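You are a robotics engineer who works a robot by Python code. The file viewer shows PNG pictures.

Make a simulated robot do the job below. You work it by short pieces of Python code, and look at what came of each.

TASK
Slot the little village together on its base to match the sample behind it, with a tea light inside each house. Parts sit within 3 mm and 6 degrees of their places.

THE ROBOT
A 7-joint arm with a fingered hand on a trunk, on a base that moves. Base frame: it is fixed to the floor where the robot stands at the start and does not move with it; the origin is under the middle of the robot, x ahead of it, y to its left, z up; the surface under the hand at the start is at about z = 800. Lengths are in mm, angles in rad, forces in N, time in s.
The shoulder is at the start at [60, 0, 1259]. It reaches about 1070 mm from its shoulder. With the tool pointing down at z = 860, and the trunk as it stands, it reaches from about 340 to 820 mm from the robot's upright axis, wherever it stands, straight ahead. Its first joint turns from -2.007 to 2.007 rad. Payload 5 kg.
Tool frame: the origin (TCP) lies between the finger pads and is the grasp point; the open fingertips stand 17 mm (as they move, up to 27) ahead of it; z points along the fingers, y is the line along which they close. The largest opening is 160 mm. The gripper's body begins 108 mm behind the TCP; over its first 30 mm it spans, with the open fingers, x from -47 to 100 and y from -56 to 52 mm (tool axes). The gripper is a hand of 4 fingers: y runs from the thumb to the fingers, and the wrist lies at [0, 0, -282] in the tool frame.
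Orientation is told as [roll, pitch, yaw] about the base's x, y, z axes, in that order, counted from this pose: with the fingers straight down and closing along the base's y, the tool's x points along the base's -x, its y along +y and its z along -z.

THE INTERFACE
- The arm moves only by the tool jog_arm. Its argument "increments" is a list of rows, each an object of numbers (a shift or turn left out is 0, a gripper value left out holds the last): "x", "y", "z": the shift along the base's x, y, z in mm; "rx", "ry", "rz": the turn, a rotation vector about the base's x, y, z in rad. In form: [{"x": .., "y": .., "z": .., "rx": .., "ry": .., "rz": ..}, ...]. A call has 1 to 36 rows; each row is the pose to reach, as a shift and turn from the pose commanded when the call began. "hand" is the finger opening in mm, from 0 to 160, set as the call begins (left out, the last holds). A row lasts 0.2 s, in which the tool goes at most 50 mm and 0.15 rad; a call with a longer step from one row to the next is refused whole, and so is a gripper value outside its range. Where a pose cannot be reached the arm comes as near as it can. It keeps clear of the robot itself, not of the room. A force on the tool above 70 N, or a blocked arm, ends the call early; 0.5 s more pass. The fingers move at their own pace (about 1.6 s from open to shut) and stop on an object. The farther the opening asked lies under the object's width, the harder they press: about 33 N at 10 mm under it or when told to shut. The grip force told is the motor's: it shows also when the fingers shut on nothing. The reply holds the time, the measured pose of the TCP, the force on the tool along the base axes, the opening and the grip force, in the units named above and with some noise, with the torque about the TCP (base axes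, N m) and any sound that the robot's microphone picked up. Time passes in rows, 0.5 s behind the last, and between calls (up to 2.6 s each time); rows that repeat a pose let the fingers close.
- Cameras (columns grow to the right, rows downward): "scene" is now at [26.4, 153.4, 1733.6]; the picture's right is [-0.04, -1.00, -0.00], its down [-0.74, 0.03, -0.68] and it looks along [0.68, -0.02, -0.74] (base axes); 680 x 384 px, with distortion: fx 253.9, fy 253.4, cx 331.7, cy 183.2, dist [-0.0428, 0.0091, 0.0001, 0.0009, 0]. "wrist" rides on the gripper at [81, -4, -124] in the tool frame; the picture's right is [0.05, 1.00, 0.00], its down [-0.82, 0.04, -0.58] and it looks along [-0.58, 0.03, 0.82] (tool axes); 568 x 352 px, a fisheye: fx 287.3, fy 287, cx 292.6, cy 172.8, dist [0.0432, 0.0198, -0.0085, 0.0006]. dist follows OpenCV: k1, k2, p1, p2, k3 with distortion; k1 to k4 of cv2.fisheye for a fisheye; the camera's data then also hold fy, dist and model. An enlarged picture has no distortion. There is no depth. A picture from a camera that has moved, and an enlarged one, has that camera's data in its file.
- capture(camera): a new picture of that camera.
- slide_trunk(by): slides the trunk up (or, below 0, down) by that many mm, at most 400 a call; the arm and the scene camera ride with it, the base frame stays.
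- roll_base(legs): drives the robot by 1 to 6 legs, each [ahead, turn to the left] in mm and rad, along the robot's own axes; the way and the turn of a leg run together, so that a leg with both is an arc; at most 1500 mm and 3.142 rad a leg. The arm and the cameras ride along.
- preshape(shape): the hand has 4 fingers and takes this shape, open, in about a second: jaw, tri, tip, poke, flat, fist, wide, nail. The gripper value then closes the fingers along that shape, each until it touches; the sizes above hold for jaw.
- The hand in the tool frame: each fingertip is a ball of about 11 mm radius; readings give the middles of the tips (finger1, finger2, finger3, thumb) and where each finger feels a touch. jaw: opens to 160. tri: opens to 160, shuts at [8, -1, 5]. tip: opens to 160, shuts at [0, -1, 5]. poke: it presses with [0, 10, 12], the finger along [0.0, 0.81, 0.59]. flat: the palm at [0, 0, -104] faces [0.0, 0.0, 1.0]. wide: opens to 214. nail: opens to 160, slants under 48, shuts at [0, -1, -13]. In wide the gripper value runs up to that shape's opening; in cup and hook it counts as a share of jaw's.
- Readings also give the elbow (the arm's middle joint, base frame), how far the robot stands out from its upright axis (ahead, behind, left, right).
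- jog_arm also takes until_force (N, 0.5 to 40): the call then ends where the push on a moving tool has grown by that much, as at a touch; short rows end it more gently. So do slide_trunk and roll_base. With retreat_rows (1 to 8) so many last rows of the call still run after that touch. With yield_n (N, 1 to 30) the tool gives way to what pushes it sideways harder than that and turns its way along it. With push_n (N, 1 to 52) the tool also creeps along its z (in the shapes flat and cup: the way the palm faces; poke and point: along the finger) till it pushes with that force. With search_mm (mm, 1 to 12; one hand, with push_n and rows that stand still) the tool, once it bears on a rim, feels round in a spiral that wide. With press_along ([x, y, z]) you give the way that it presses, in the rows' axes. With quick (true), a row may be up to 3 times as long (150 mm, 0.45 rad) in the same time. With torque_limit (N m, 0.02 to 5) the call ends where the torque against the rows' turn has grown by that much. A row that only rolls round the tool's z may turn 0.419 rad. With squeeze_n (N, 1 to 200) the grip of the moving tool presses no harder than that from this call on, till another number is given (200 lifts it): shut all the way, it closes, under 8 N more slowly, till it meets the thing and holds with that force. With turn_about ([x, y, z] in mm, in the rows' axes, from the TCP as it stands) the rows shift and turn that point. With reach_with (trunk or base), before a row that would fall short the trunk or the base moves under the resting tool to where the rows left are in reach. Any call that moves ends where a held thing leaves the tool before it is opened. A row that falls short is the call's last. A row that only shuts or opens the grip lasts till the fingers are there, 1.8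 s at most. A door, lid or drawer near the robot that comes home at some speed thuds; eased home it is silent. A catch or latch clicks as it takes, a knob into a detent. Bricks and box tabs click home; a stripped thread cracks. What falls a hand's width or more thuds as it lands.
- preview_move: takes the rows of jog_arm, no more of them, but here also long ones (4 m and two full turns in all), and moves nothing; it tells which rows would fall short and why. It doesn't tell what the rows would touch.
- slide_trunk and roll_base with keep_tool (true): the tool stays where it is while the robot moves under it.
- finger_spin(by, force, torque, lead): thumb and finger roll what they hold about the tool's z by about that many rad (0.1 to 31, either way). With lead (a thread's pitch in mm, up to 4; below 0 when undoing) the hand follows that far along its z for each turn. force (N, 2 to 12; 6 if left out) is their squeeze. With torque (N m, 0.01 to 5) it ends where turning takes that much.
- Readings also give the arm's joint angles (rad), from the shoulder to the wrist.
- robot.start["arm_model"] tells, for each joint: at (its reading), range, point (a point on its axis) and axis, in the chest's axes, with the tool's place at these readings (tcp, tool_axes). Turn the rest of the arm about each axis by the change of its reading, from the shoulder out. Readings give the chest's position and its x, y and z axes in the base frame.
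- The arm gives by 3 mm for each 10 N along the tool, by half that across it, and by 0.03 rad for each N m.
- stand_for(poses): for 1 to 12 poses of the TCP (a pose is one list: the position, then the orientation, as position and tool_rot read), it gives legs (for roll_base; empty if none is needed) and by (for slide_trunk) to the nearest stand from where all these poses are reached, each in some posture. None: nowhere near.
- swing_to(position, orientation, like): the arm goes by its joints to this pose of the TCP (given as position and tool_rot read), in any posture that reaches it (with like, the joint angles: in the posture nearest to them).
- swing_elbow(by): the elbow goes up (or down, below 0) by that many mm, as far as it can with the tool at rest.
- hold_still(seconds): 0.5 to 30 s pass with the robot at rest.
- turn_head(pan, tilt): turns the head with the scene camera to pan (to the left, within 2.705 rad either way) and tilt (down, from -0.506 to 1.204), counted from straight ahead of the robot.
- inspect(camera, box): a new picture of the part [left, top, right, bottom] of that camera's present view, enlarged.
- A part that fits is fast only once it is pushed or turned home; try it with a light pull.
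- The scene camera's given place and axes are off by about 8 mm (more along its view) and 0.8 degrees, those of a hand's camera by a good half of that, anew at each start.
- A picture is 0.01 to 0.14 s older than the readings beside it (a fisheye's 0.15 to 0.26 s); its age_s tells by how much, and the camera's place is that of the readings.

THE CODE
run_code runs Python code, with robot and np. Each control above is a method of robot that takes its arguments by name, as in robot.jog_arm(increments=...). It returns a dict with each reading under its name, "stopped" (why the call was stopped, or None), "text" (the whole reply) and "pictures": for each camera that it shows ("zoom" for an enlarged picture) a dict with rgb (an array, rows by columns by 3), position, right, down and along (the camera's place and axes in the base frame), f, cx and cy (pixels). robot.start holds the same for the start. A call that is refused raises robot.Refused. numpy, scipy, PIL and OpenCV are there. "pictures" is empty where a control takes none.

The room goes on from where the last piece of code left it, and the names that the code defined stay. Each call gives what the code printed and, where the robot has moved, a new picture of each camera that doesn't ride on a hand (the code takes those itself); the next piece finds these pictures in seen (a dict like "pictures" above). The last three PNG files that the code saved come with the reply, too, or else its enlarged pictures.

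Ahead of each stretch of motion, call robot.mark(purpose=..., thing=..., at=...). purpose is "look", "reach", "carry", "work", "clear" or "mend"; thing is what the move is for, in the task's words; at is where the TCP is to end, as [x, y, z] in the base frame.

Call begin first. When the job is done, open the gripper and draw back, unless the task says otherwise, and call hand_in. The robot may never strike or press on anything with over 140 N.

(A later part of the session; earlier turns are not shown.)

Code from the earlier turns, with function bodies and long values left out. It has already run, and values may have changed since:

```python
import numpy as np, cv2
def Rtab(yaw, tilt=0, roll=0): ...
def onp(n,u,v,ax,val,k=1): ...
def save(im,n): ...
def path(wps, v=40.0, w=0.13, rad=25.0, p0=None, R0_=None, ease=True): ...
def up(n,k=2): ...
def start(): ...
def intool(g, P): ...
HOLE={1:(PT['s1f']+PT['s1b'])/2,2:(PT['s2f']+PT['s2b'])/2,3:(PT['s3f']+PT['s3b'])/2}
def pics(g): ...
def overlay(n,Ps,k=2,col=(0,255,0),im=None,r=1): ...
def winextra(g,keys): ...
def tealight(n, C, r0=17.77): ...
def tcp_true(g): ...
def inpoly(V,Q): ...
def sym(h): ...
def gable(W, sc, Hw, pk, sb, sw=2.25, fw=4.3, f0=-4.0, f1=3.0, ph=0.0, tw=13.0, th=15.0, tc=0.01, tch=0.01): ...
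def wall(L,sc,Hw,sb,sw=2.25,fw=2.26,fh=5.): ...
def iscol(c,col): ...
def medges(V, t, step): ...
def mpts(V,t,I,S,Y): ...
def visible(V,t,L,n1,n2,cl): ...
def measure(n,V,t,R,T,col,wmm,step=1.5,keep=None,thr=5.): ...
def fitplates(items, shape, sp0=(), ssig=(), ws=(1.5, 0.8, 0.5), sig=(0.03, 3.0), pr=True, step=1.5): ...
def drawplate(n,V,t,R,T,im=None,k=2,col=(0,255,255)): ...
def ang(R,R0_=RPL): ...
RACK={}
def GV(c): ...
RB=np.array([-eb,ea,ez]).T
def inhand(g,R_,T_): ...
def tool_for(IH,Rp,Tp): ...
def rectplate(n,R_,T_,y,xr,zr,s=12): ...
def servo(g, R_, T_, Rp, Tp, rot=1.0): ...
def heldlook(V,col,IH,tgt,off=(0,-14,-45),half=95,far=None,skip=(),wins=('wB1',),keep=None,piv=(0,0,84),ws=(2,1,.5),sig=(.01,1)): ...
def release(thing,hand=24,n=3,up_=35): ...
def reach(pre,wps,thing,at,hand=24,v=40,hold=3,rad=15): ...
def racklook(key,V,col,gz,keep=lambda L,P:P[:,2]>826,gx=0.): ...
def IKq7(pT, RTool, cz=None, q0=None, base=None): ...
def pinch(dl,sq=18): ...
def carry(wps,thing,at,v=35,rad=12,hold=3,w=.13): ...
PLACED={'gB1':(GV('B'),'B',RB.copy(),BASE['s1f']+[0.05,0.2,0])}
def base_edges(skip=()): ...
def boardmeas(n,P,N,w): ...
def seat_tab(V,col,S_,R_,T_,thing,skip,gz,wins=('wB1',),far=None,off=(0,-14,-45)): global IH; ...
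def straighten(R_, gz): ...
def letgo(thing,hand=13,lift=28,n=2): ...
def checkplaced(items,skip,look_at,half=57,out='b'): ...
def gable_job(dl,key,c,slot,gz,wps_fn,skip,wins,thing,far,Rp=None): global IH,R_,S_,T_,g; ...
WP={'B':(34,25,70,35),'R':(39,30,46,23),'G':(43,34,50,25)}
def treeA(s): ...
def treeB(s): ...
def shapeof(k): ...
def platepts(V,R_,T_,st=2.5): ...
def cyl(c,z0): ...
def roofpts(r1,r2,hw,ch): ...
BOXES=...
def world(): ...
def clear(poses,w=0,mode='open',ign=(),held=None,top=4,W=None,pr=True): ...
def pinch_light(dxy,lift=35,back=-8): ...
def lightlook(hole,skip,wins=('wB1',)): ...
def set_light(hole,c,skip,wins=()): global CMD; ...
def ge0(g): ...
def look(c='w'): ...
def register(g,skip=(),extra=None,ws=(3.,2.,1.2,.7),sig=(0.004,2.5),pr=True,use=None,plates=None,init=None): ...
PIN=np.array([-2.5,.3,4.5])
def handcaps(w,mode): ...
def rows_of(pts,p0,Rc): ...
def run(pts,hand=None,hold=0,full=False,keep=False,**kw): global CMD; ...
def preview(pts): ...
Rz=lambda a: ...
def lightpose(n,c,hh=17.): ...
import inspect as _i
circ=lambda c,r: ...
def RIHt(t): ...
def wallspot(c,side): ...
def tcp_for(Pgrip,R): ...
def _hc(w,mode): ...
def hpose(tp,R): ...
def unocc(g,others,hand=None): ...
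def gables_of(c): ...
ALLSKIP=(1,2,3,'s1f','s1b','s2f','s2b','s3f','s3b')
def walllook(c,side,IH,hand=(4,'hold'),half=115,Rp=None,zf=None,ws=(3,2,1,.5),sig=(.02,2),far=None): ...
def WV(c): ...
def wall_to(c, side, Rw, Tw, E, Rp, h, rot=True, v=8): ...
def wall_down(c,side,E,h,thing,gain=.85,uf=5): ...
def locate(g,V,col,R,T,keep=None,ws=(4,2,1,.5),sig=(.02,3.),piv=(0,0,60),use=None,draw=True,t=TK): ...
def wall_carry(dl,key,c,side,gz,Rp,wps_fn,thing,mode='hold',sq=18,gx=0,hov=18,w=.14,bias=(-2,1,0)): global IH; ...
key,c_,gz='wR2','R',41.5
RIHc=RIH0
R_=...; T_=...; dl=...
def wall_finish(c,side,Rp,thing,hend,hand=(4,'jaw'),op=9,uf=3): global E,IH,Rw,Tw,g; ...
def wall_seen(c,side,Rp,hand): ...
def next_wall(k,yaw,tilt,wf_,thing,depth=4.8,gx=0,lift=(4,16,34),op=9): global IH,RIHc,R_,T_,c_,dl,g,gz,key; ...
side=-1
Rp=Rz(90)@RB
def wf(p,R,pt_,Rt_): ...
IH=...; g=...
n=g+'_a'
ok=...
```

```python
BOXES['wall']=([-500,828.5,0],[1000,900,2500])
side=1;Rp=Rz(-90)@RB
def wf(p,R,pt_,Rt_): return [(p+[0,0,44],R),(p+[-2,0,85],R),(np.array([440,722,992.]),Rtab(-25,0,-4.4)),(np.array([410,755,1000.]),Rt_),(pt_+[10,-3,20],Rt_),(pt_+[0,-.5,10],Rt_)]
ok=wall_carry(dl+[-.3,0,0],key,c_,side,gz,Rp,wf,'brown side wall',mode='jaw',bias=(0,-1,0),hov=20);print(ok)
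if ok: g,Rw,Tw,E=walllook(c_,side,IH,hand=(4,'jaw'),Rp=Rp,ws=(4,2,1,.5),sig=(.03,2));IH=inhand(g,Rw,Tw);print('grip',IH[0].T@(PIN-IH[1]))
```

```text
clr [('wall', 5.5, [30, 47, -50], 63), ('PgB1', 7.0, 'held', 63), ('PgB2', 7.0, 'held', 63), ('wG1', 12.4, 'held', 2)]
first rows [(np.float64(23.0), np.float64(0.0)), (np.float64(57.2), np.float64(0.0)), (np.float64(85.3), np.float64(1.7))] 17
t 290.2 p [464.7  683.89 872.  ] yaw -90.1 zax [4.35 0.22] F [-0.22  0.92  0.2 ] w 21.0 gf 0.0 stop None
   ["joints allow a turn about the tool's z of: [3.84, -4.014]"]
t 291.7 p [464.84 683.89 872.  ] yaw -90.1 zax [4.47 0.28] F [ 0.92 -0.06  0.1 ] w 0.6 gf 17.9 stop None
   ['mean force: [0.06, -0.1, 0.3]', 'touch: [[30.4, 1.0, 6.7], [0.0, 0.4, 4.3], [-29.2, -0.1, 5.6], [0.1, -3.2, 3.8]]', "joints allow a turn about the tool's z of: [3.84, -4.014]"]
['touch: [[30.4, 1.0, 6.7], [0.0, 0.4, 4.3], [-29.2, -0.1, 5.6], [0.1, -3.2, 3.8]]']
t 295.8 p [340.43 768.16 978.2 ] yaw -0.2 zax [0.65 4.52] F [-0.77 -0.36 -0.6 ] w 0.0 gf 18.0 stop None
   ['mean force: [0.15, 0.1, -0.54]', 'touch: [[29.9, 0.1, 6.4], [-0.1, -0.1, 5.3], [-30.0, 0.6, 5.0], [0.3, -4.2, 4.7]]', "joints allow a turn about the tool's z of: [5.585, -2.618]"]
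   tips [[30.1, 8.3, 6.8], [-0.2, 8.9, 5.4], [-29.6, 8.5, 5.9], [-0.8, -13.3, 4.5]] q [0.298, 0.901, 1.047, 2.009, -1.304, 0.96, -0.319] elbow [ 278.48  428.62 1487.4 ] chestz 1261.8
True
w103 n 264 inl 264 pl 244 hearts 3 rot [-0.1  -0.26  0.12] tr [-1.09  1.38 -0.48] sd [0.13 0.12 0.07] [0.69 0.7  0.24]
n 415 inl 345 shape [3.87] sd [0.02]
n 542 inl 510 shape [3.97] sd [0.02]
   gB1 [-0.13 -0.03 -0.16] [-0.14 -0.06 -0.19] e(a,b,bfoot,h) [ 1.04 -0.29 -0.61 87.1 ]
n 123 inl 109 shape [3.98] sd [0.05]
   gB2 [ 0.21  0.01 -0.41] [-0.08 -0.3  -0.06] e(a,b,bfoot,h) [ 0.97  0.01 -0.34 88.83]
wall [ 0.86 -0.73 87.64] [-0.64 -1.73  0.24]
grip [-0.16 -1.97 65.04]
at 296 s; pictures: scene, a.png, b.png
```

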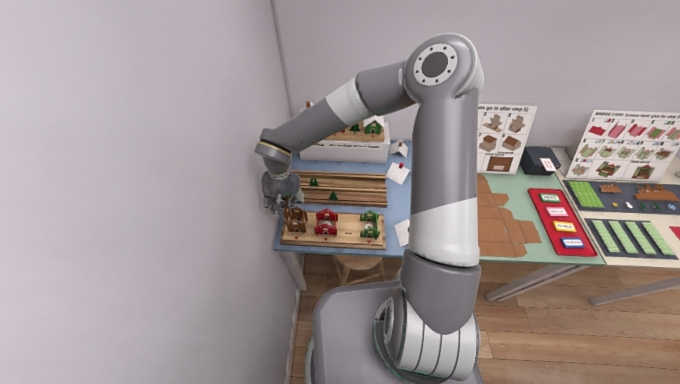

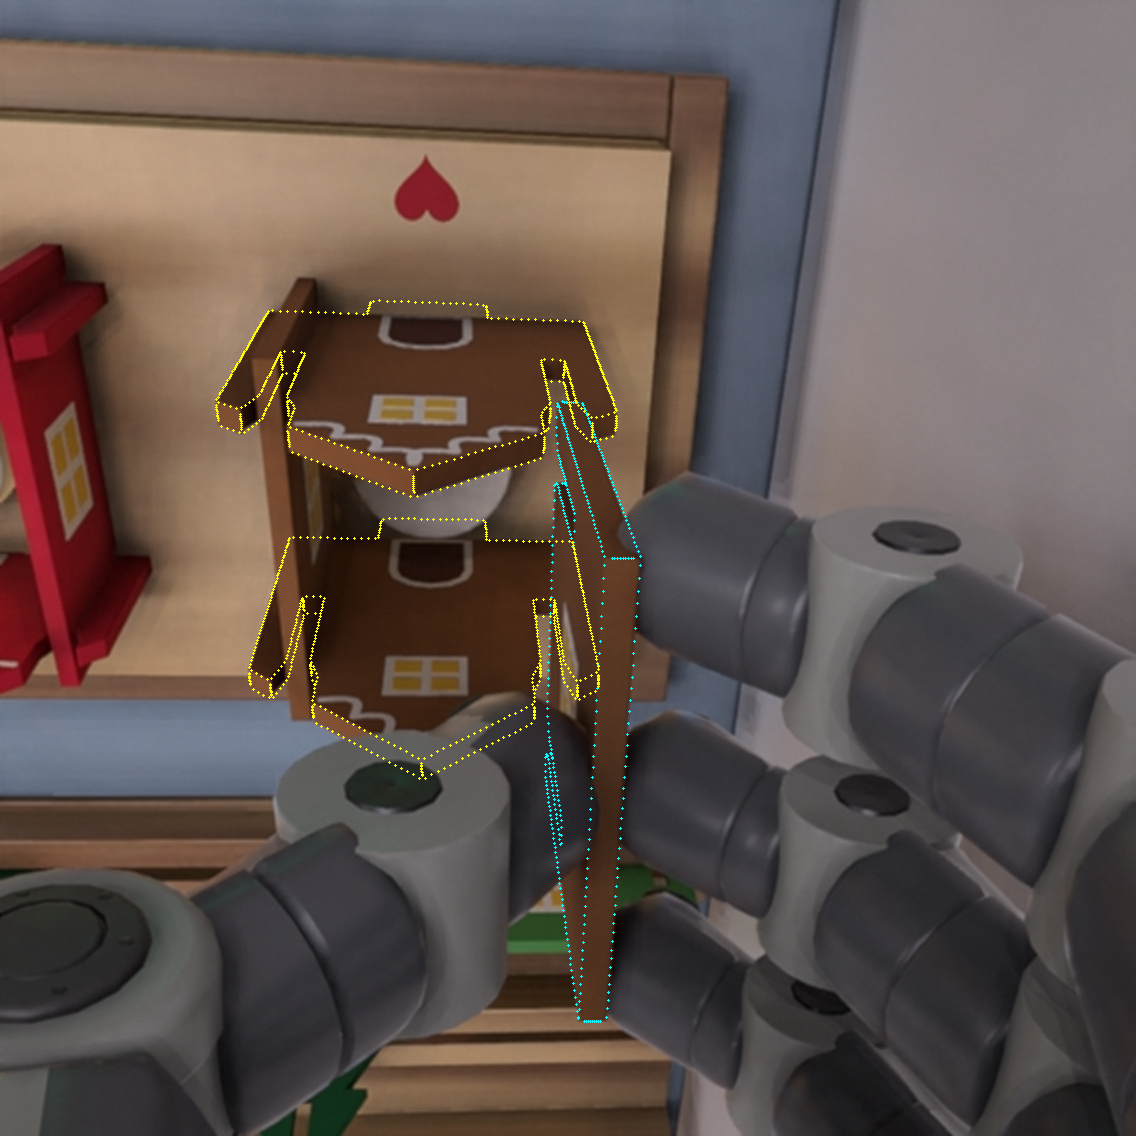

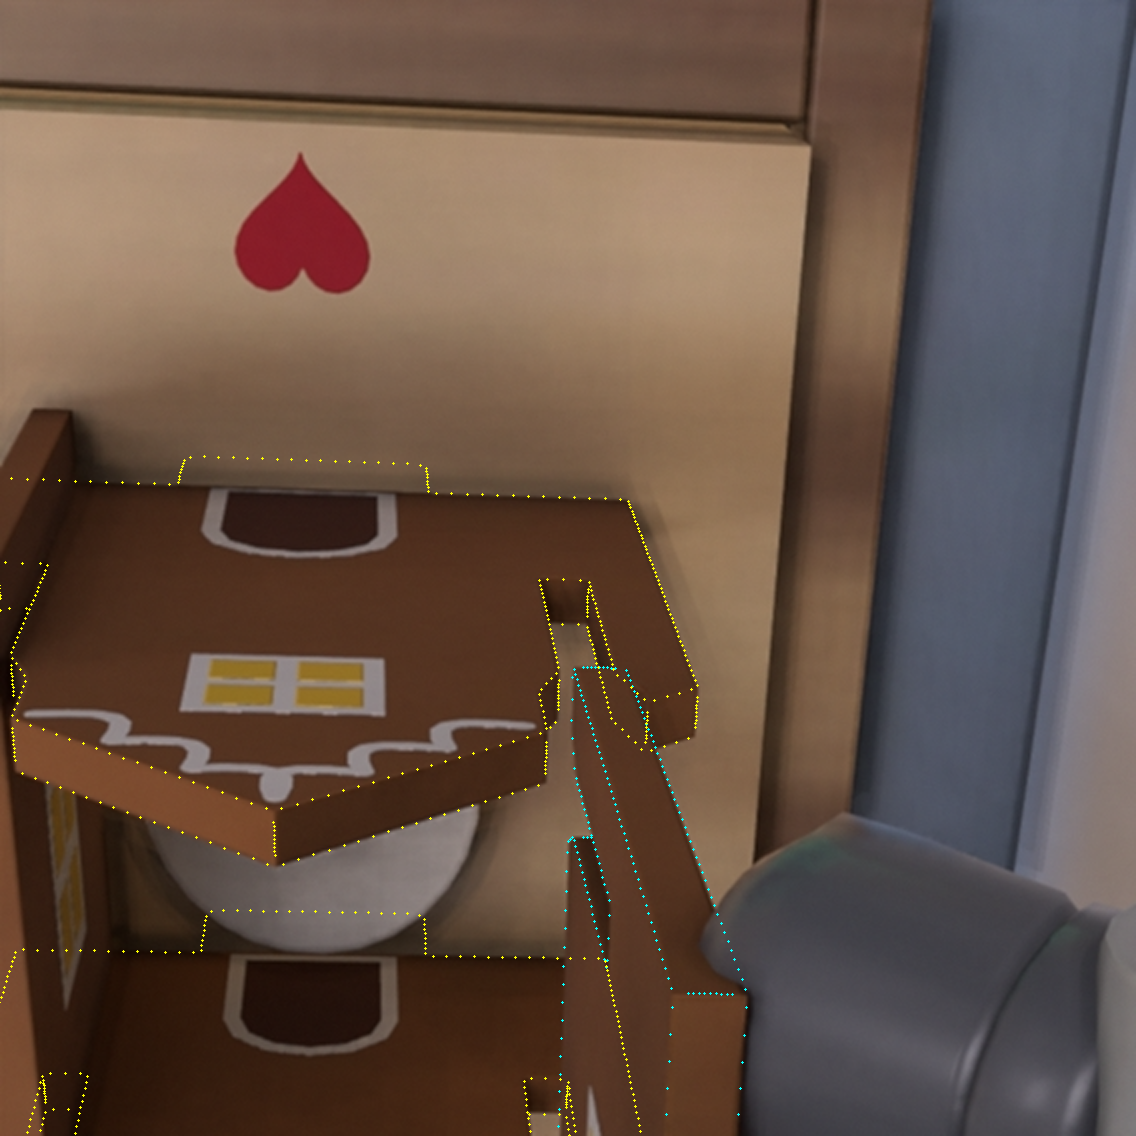

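```python
ok=wall_finish(c_,side,Rp,'brown side wall',20,op=8);print(ok)
```

```text
t 297.7 p [341.86 766.33 932.4 ] yaw -0.3 zax [-0.89  4.92] F [ 0.57 -0.56 -0.7 ] w 0.0 gf 18.1 stop None
   ['mean force: [-0.13, 0.01, -0.17]', 'touch: [[30.6, 0.5, 5.0], [0.1, -0.9, 5.1], [-29.8, 0.8, 4.7], [0.1, -3.7, 4.0]]', "joints allow a turn about the tool's z of: [5.236, -2.618]"]
w104 n 203 inl 203 pl 132 hearts 3 rot [-0.05 -0.17  0.11] tr [-1.13  0.6   0.53] sd [0.14 0.12 0.07] [0.57 0.64 0.22]
n 318 inl 271 shape [3.92] sd [0.02]
n 361 inl 332 shape [3.98] sd [0.02]
   gB1 [ 0.12  0.01 -0.32] [-0.13  0.39 -0.47] e(a,b,bfoot,h) [ 1.23 -1.6  -1.58 41.07]
n 38 inl 38 shape [4.] sd [0.05]
   gB2 [0.14 0.19 0.02] [-0.07  0.15 -0.21] e(a,b,bfoot,h) [ 1.56 -1.37 -1.38 41.15]
wall [ 1.71 -1.63 40.92] [-0.08 -0.52  0.35]
t 299.9 p [339.16 767.44 911.5 ] yaw -0.3 zax [-0.89  4.92] F [ 0.36 -0.21 -0.8 ] w 0.0 gf 18.3 stop None
   ['touch: [[30.3, -0.2, 6.3], [-0.4, 0.8, 4.9], [-29.9, 0.8, 5.7], [-0.2, -4.0, 3.9]]', "joints allow a turn about the tool's z of: [5.236, -2.793]"]
w105 n 179 inl 179 pl 77 hearts 2 rot [-0.13 -0.05  0.03] tr [-0.83  0.29 -0.5 ] sd [0.15 0.13 0.07] [0.56 0.62 0.21]
n 363 inl 315 shape [3.82] sd [0.02]
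n 330 inl 270 shape [4.] sd [0.02]
   gB1 [-0.03 -0.   -0.29] [ 0.05 -0.2  -0.04] e(a,b,bfoot,h) [-0.31 -0.45 -0.45 21.07]
n 25 inl 23 shape [3.99] sd [0.05]
   gB2 [ 0.13  0.22 -0.38] [ 0.   -0.54  0.  ] e(a,b,bfoot,h) [-0.17 -0.28 -0.25 21.27]
wall [-0.54 -0.56 20.85] [ 0.06 -0.09  0.47]
[ 0.93  0.06 -0.81]
t 301.3 p [339.16 767.44 911.6 ] yaw -0.3 zax [-0.89  4.92] F [ 0.28  0.14 -0.2 ] w 8.0 gf 0.1 stop None
   ['mean force: [0.08, -0.05, -0.08]', "joints allow a turn about the tool's z of: [5.236, -2.793]"]
w106 n 166 inl 166 pl 283 hearts 2 rot [-0.07 -0.06  0.05] tr [-1.1   0.08 -0.43] sd [0.15 0.11 0.06] [0.44 0.63 0.2 ]
n 163 inl 145 shape [3.98] sd [0.03]
rests [ 0.75  0.11 -0.98] [ 0.06 -0.67  0.11]
True
at 301 s; pictures: scene, b.png, a.png
```

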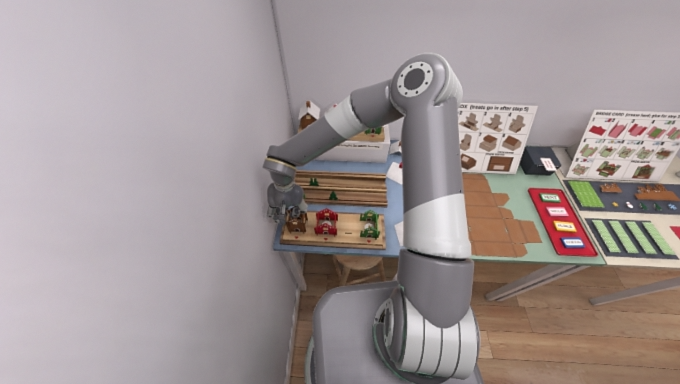

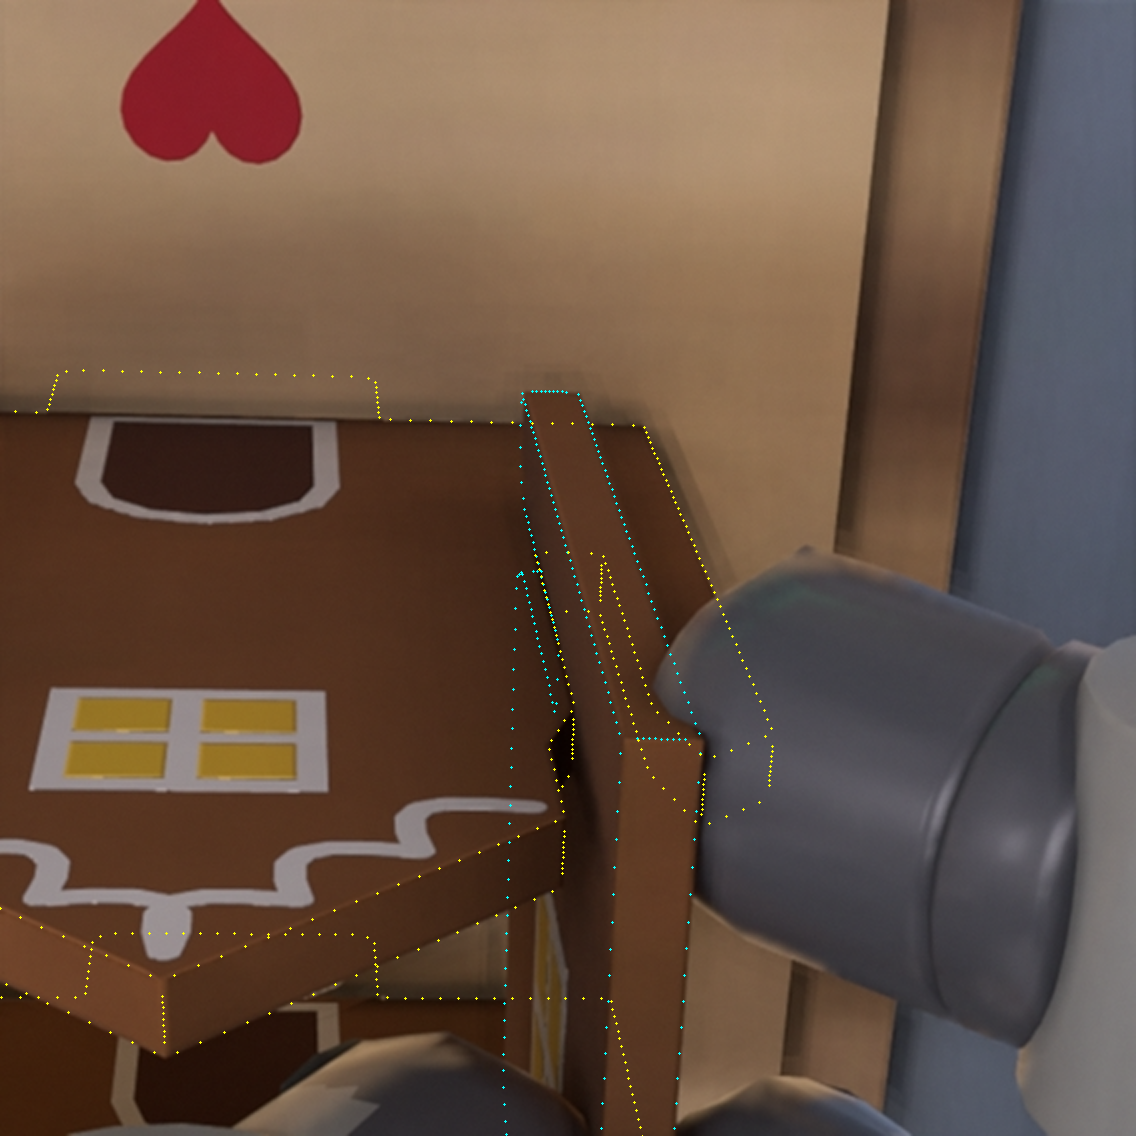

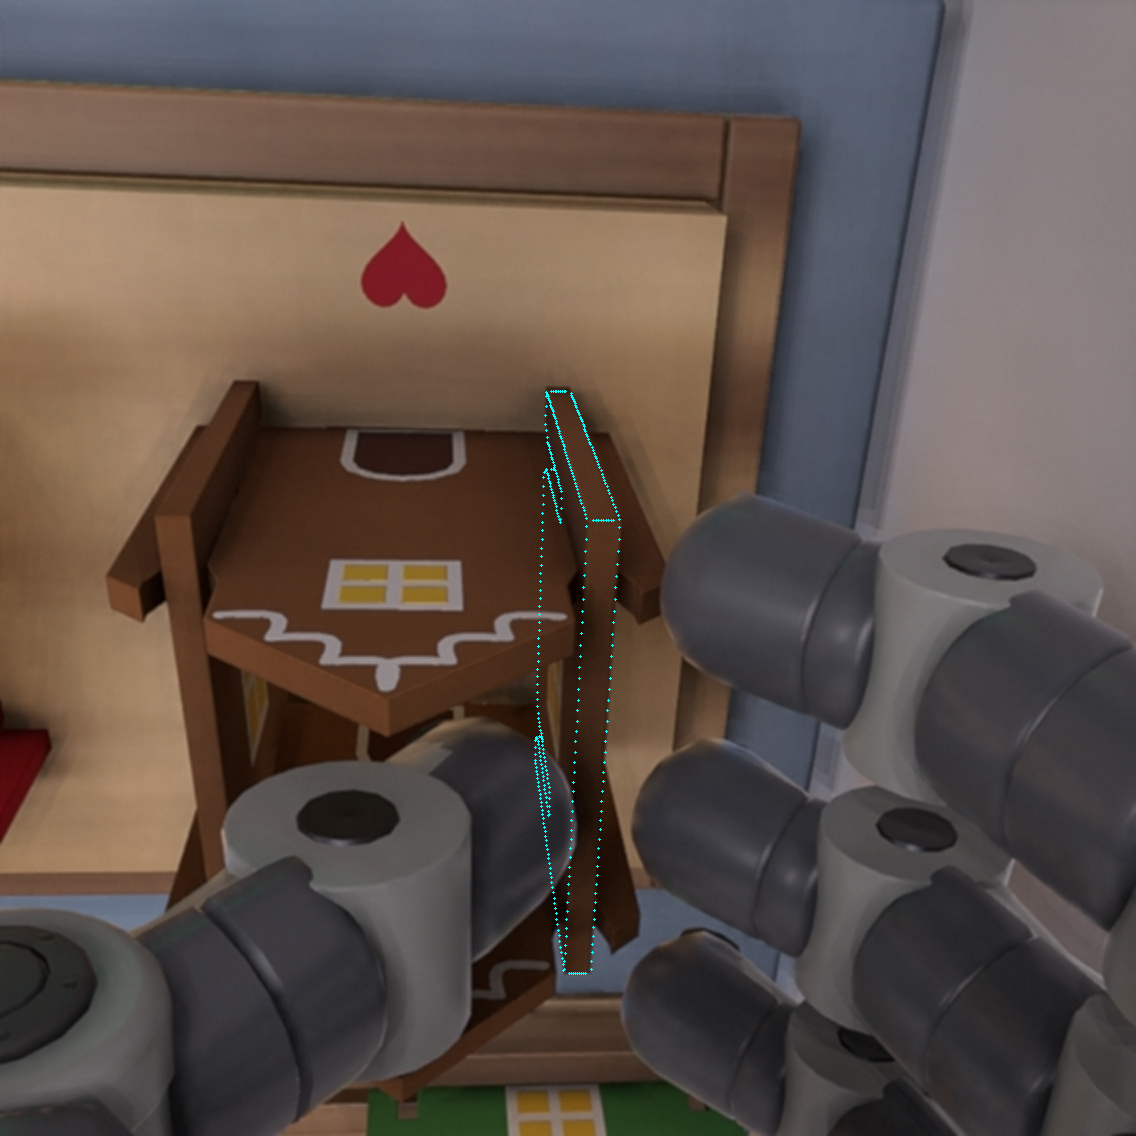

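```python
PLACED[key]=(WV(c_),c_,Rp,wallspot(c_,side))
def next_wall(k,yaw,tilt,wf_,thing,depth=4.8,gx=0,lift=((0,0,4),(0,0,16),(0,0,34)),op=9):
    global key,c_,gz,RIHc,g,R_,T_,dl,IH
    p,R=start();pre=[(p+z,R) for z in lift]
    key,c_=k,k[1];gz=WP[c_][2]-depth;RIHc=RIHt(tilt)
    R_,T_=RACK[key]
    if (yaw<0)!=(R_[1,0]>0): R_=Rz(180)@R_;RACK[key]=(R_,T_)
    IH=(RIHc,PIN*[1,.3,1]-RIHc@[gx,0,gz]);tp,_=tool_for(IH,R_,T_);tR=Rtab(yaw,tilt,-4.4)
    p=pre[-1][0];wps=wf_(p,R,tp,tR)+[(tp+[0,0,32],tR)]
    pts=path(wps,10,.033,15,p,R);m=clear([hpose(*q) for q in pts],20,'jaw')
    if m<3.5: return False
    run(pre,hand=op,keep=True)
    r=reach(None,wps,thing,tp,hand=20)
    if r is None or r['stopped'] or 'out of reach' in r['text']: return False
    g,R_,T_,dl=racklook(key,WV(c_),c_,gz,keep=lambda L,P:P[:,2]>821,gx=gx);return True
ok=next_wall('wG1',90,3.5,lambda p,R,tp,tR:[(p+[10,-26,12],R),(np.array([420,735,960.]),Rtab(50,3,-4.4)),(tp+[-4,-16,88],tR),(tp+[0,-1,56],tR)],'green side wall',depth=5.2,gx=7,lift=((0,0,4),(0,-1,16),(0,-4,34),(0,-9,46)),op=8);print(ok)
if ok: checkplaced([(k,PLACED[k][0],'B',PLACED[k][2],PLACED[k][3]) for k in('wB1','wB2','gB1','gB2')],ALLSKIP,HOLE[1]+[0,0,50],40)
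```

```text
clr [('wall', 6.4, [-58, 0, -133], 59), ('wG1', 19.4, [0, -22, 4], 59), ('PgB2', 22.5, [30, 20, 6], 25), ('PgB1', 25.1, [0, -22, 4], 0)]
t 302.6 p [340.23 757.98 958.  ] yaw -0.3 zax [-0.89  5.04] F [-0.    0.28  0.3 ] w 7.8 gf 0.2 stop None
   ["joints allow a turn about the tool's z of: [5.411, -2.618]"]
t 306.4 p [466.5  761.06 882.4 ] yaw 89.8 zax [-4.43  3.75] F [-0.21 -0.36  0.3 ] w 19.7 gf 0.1 stop None
   ['mean force: [-0.02, 0.08, -0.55]', "joints allow a turn about the tool's z of: [6.283, -0.698]"]
   tips [[30.3, 20.3, 5.5], [0.5, 20.6, 5.8], [-30.4, 19.9, 5.4], [-0.6, -23.4, 4.4]] q [0.267, 1.272, 0.99, 1.534, -1.403, 1.171, -2.286] elbow [ 337.73  429.   1350.9 ] chestz 1259.5
n 192 inl 182 shape [3.92] sd [0.03]
w107 rack shift [ 0.27  0.78 -0.96] [ 0.25 -0.35 -0.29] move [ -0.09   2.97 -30.5 ]
True
n 249 inl 233 shape [4.01] sd [0.03]
wB1 [-0.19 -0.12 -0.12] [ 0.08 -0.06  0.14]
n 275 inl 261 shape [4.01] sd [0.03]
wB2 [-0.14 -0.14 -0.11] [-0.03  0.1  -0.07]
n 360 inl 292 shape [4.05] sd [0.04]
gB1 [ 0.02  0.01 -0.08] [0.03 0.09 0.29]
n 301 inl 239 shape [4.04] sd [0.04]
gB2 [ 0.01 -0.03 -0.14] [0.05 0.12 0.12]
at 306 s; pictures: scene, a.png, b.png
```

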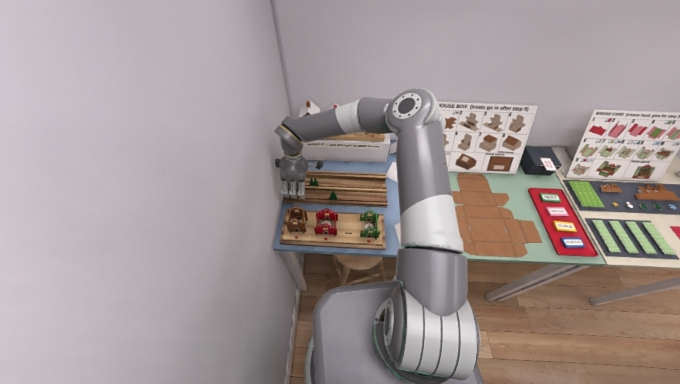

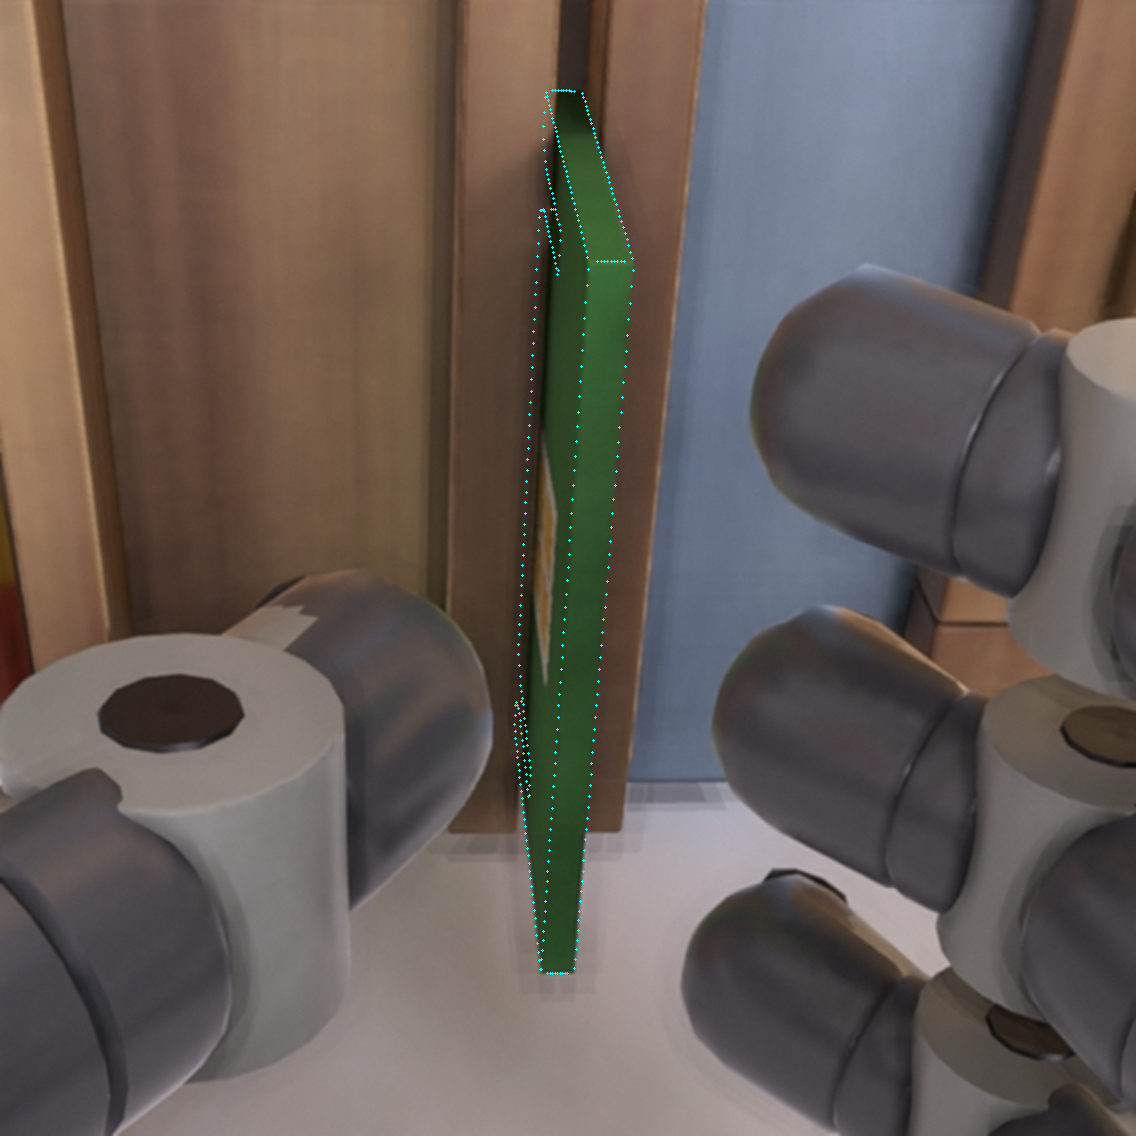

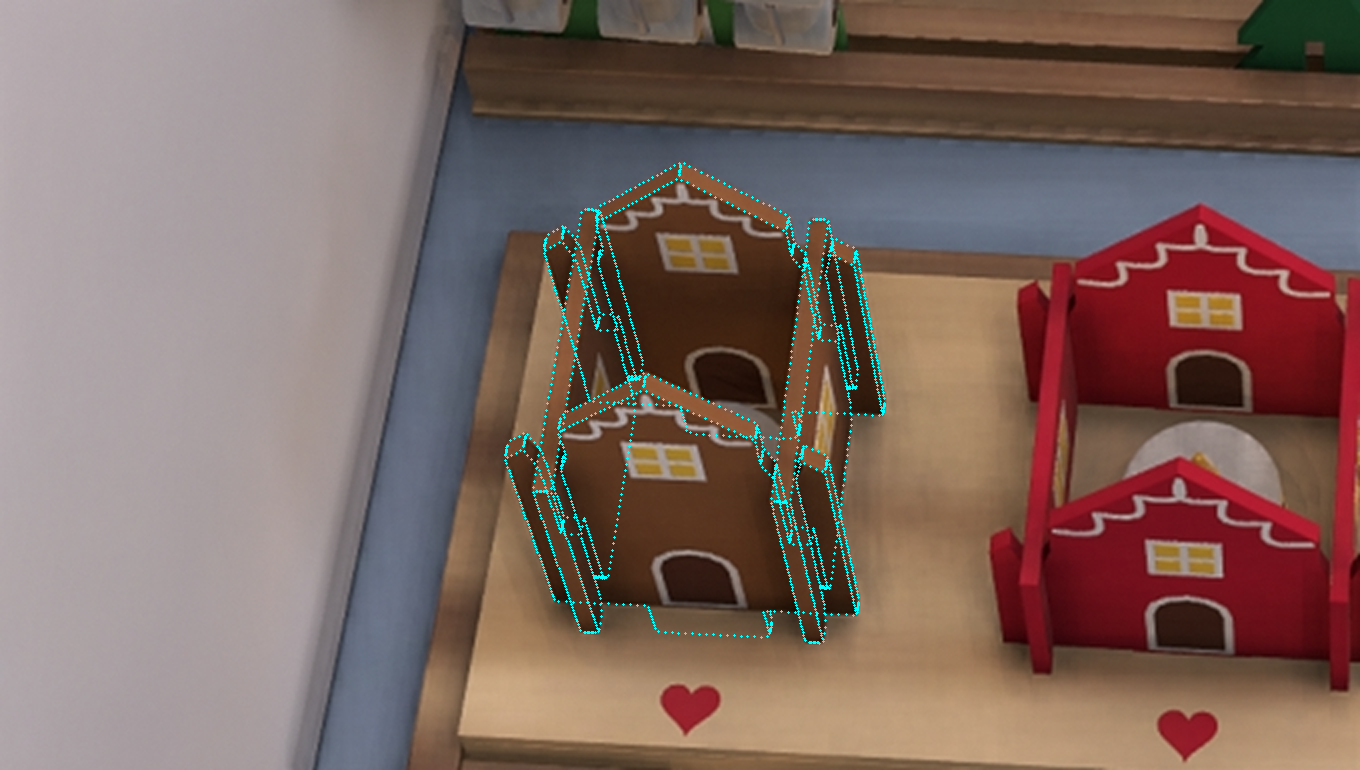

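```python
side=1;Rp=Rz(-90)@RB
def wf(p,R,pt_,Rt_): return [(p+[0,0,44],R),(p+[-1,-22,88],R),(np.array([430,640,972.]),Rtab(50,3.5,-4.4)),(np.array([365,530,972.]),Rtab(10,3.5,-4.4)),(pt_+[2,3,22],Rt_),(pt_+[0,0,12],Rt_)]
ok=wall_carry(dl+[.3,-1,0],key,c_,side,gz,Rp,wf,'green side wall',mode='jaw',bias=(0,0,0),hov=19,gx=7);print(ok)
if ok: g,Rw,Tw,E=walllook(c_,side,IH,hand=(4,'jaw'),Rp=Rp,ws=(4,2,1,.5),sig=(.03,2));IH=inhand(g,Rw,Tw);print('grip',IH[0].T@(PIN-IH[1]),[IH[0].T@(PIN+[x,0,0]-IH[1]) for x in(-30,30)])
```

```text
clr [('wall', 5.8, [-58, 0, -133], 0), ('PgG2', 7.2, 'held', 56), ('PgG1', 7.3, 'held', 56), ('rail1', 18.2, 'held', 0)]
first rows [(np.float64(21.7), np.float64(0.0)), (np.float64(53.3), np.float64(0.0)), (np.float64(82.4), np.float64(0.2))] 16
t 308.3 p [467.39 764.53 852.4 ] yaw 90.0 zax [-4.44  3.79] F [ 0.42  0.43 -1.  ] w 19.7 gf 0.1 stop None
   ["joints allow a turn about the tool's z of: [6.283, -0.698]"]
t 309.8 p [468.03 763.62 850.2 ] yaw 90.0 zax [-4.56  3.79] F [-2.62  0.19 -0.2 ] w 0.6 gf 17.9 stop None
   ['mean force: [-0.64, 0.56, 0.12]', 'touch: [[29.5, 2.5, 5.5], [-0.4, 1.8, 5.4], [-29.9, 2.4, 5.7], [0.0, -2.1, 4.4]]', "joints allow a turn about the tool's z of: [6.283, -0.698]"]
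['touch: [[29.5, 2.5, 5.5], [-0.4, 1.8, 5.4], [-29.9, 2.4, 5.7], [0.0, -2.1, 4.4]]']
t 313.9 p [331.68 497.89 938.5 ] yaw 0.9 zax [3.61 4.44] F [-0.14 -0.    0.2 ] w 0.6 gf 18.4 stop None
   ['mean force: [-0.1, -0.23, -0.35]', 'touch: [[30.3, 1.8, 4.7], [-0.4, 2.1, 5.5], [-30.2, 2.2, 6.0], [-0.8, -2.6, 3.8]]', "joints allow a turn about the tool's z of: [5.934, -2.443]"]
   tips [[29.1, 11.2, 6.6], [1.1, 10.2, 6.1], [-30.7, 10.0, 6.4], [0.4, -11.7, 3.9]] q [0.939, 0.77, 0.969, 2.396, -1.464, 0.646, -0.51] elbow [ 188.89  257.56 1522.5 ] chestz 1261.4
True
w109 n 401 inl 401 pl 113 hearts 3 rot [ 0.1  -0.04  0.06] tr [0.54 0.64 0.34] sd [0.13 0.09 0.06] [0.47 0.53 0.18]
n 335 inl 315 shape [3.99] sd [0.02]
n 487 inl 443 shape [3.98] sd [0.02]
   gG2 [-0.04  0.37  0.1 ] [-0.09 -0.02 -0.08] e(a,b,bfoot,h) [ 1.09  2.13  2.22 68.89]
n 53 inl 47 shape [3.99] sd [0.05]
   gG1 [ 0.21  0.66 -0.02] [-0.   -0.23 -0.04] e(a,b,bfoot,h) [ 1.05  2.32  2.39 68.87]
wall [ 1.17  2.41 68.91] [0.14 0.08 0.29]
grip [ 7.28 -0.44 43.65] [array([-22.65,  -0.74,  45.74]), array([37.21, -0.13, 41.56])]
at 314 s; pictures: scene, a.png, b.png
```

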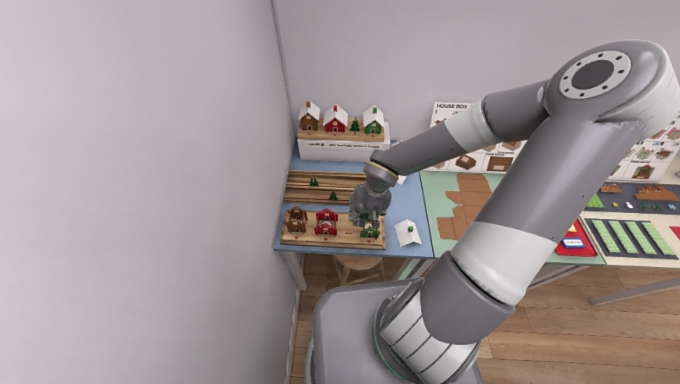

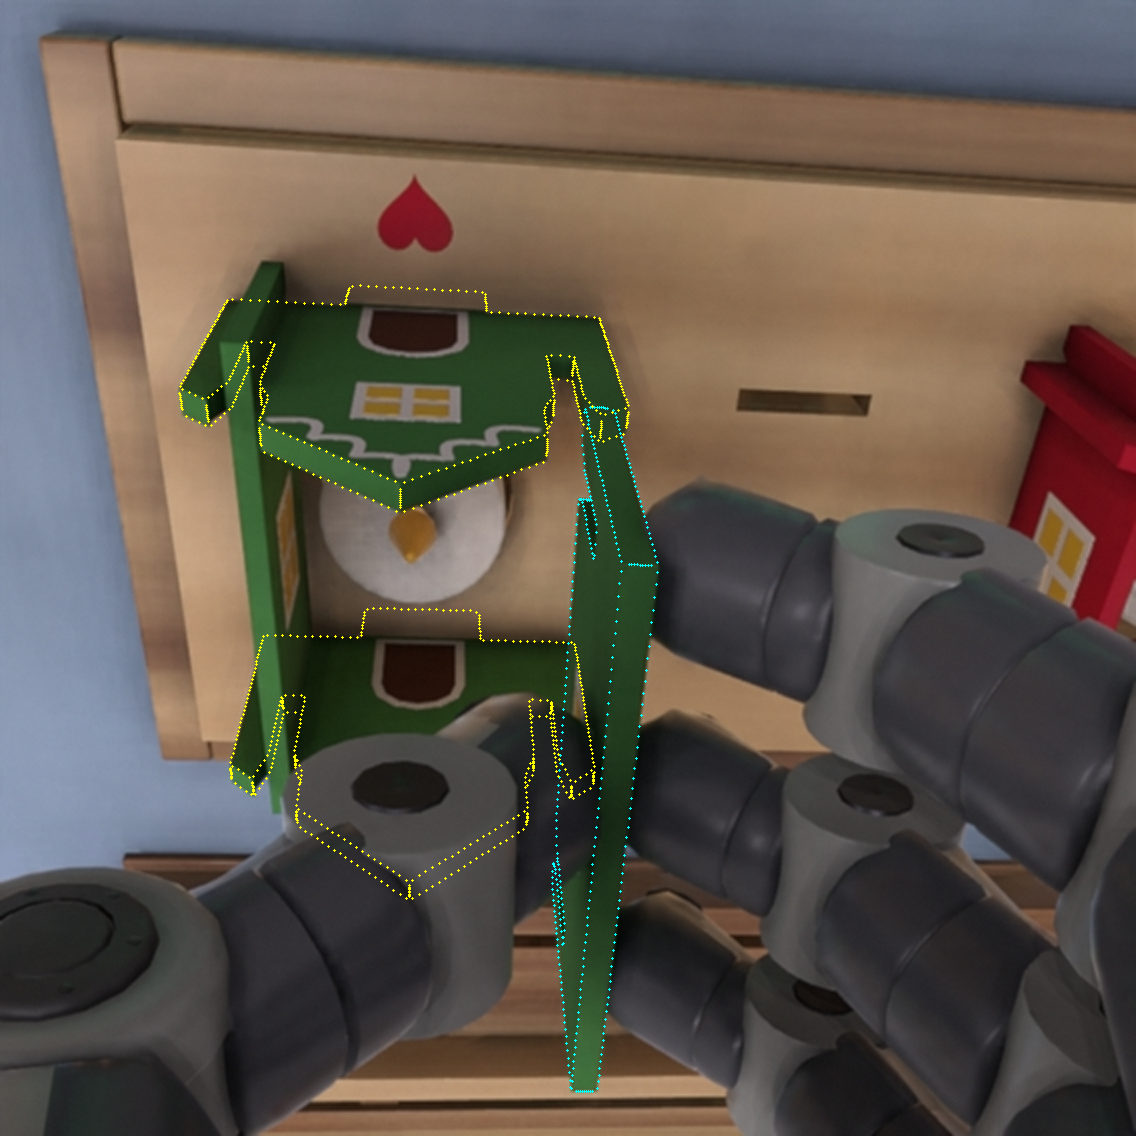

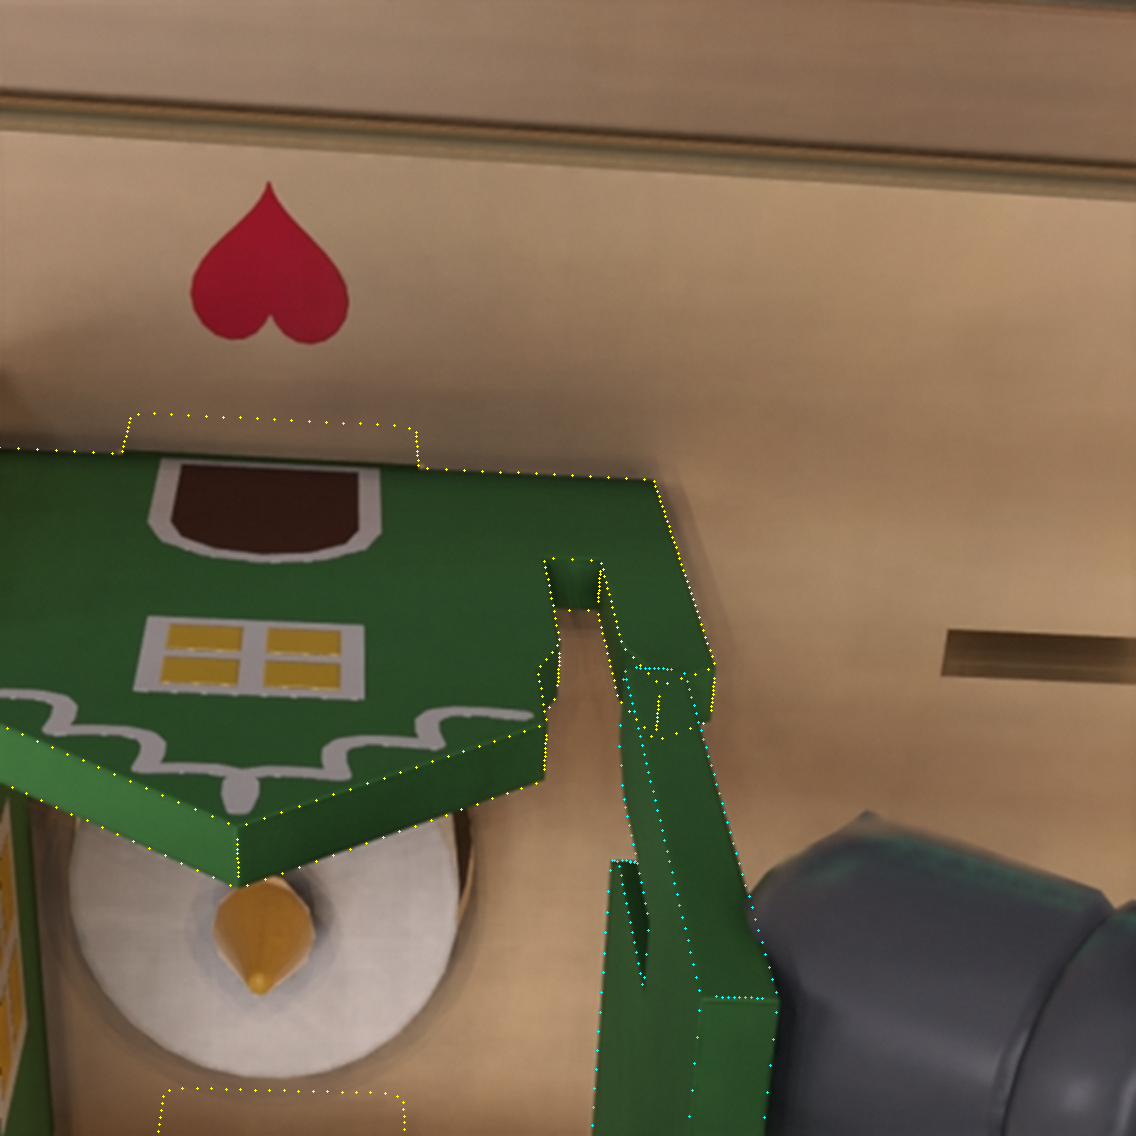

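```python
src=_i.getsource(wall_finish).replace('WP[c][3]-3.5','WP[c][3]-2.3');exec(src)
ok=wall_finish(c_,side,Rp,'green side wall',21.0,op=8,uf=2);print(ok)
```

```text
t 315.6 p [332.75 497.4  901.  ] yaw 0.9 zax [3.61 4.56] F [-0.35 -0.07 -0.2 ] w 0.6 gf 17.8 stop None
   ['mean force: [-0.28, -0.08, -0.26]', 'touch: [[30.0, 1.6, 5.4], [0.0, 2.4, 5.0], [-30.3, 2.4, 6.1], [0.7, -2.6, 3.1]]', "joints allow a turn about the tool's z of: [3.491, -2.618]"]
w110 n 365 inl 365 pl 15 hearts 3 rot [ 0.11 -0.06  0.04] tr [-0.21  0.04  0.82] sd [0.14 0.08 0.05] [0.36 0.52 0.16]
n 378 inl 346 shape [3.99] sd [0.01]
n 356 inl 322 shape [3.96] sd [0.02]
   gG2 [-0.03  0.47  0.19] [-0.09 -0.08 -0.11] e(a,b,bfoot,h) [ 1.15 -0.02 -0.   32.43]
n 57 inl 57 shape [4.] sd [0.05]
   gG1 [ 0.21  0.73 -0.23] [-0.13  0.01 -0.03] e(a,b,bfoot,h) [ 1.    0.09  0.12 32.81]
wall [ 1.23  0.27 32.56] [-0.04  0.05  0.28]
t 317.3 p [331.69 497.18 890.  ] yaw 0.4 zax [3.65 4.53] F [-0.29  0.56  0.1 ] w 0.5 gf 17.7 stop None
   ['touch: [[30.2, 3.1, 6.3], [-0.3, 2.2, 4.5], [-30.2, 1.4, 5.8], [0.1, -2.2, 3.8]]', "joints allow a turn about the tool's z of: [4.014, -2.618]"]
w111 n 327 inl 321 pl 7 hearts 2 rot [ 0.03 -0.04  0.06] tr [-0.4   0.62  0.31] sd [0.11 0.08 0.05] [0.35 0.4  0.12]
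n 364 inl 335 shape [3.98] sd [0.01]
n 329 inl 292 shape [3.96] sd [0.02]
   gG2 [-0.18  0.03  0.18] [-0.1 -0.4  0.2] e(a,b,bfoot,h) [-0.15  0.22  0.2  21.75]
n 82 inl 77 shape [4.01] sd [0.04]
   gG1 [-0.07  0.02 -0.01] [-0.12 -0.16  0.11] e(a,b,bfoot,h) [-0.31 -0.38 -0.4  21.6 ]
wall [-0.51 -0.46 21.72] [-0.14  0.29 -0.56]
[ 0.17 -0.13 -0.21]
t 318.7 p [331.76 496.97 890.  ] yaw 0.3 zax [3.65 4.41] F [-0.07 -0.5  -0.1 ] w 6.9 gf 0.0 stop None
   ['mean force: [0.05, 0.01, 0.21]', "joints allow a turn about the tool's z of: [4.014, -2.618]"]
w112 n 291 inl 288 pl 249 hearts 2 rot [ 0.07 -0.05  0.02] tr [-0.72  0.56 -0.49] sd [0.11 0.06 0.04] [0.25 0.4  0.12]
n 167 inl 160 shape [3.99] sd [0.03]
rests [ 0.48  0.04 -0.29] [ 0.14 -0.47  0.03]
True
at 319 s; pictures: scene, b.png, a.png
```

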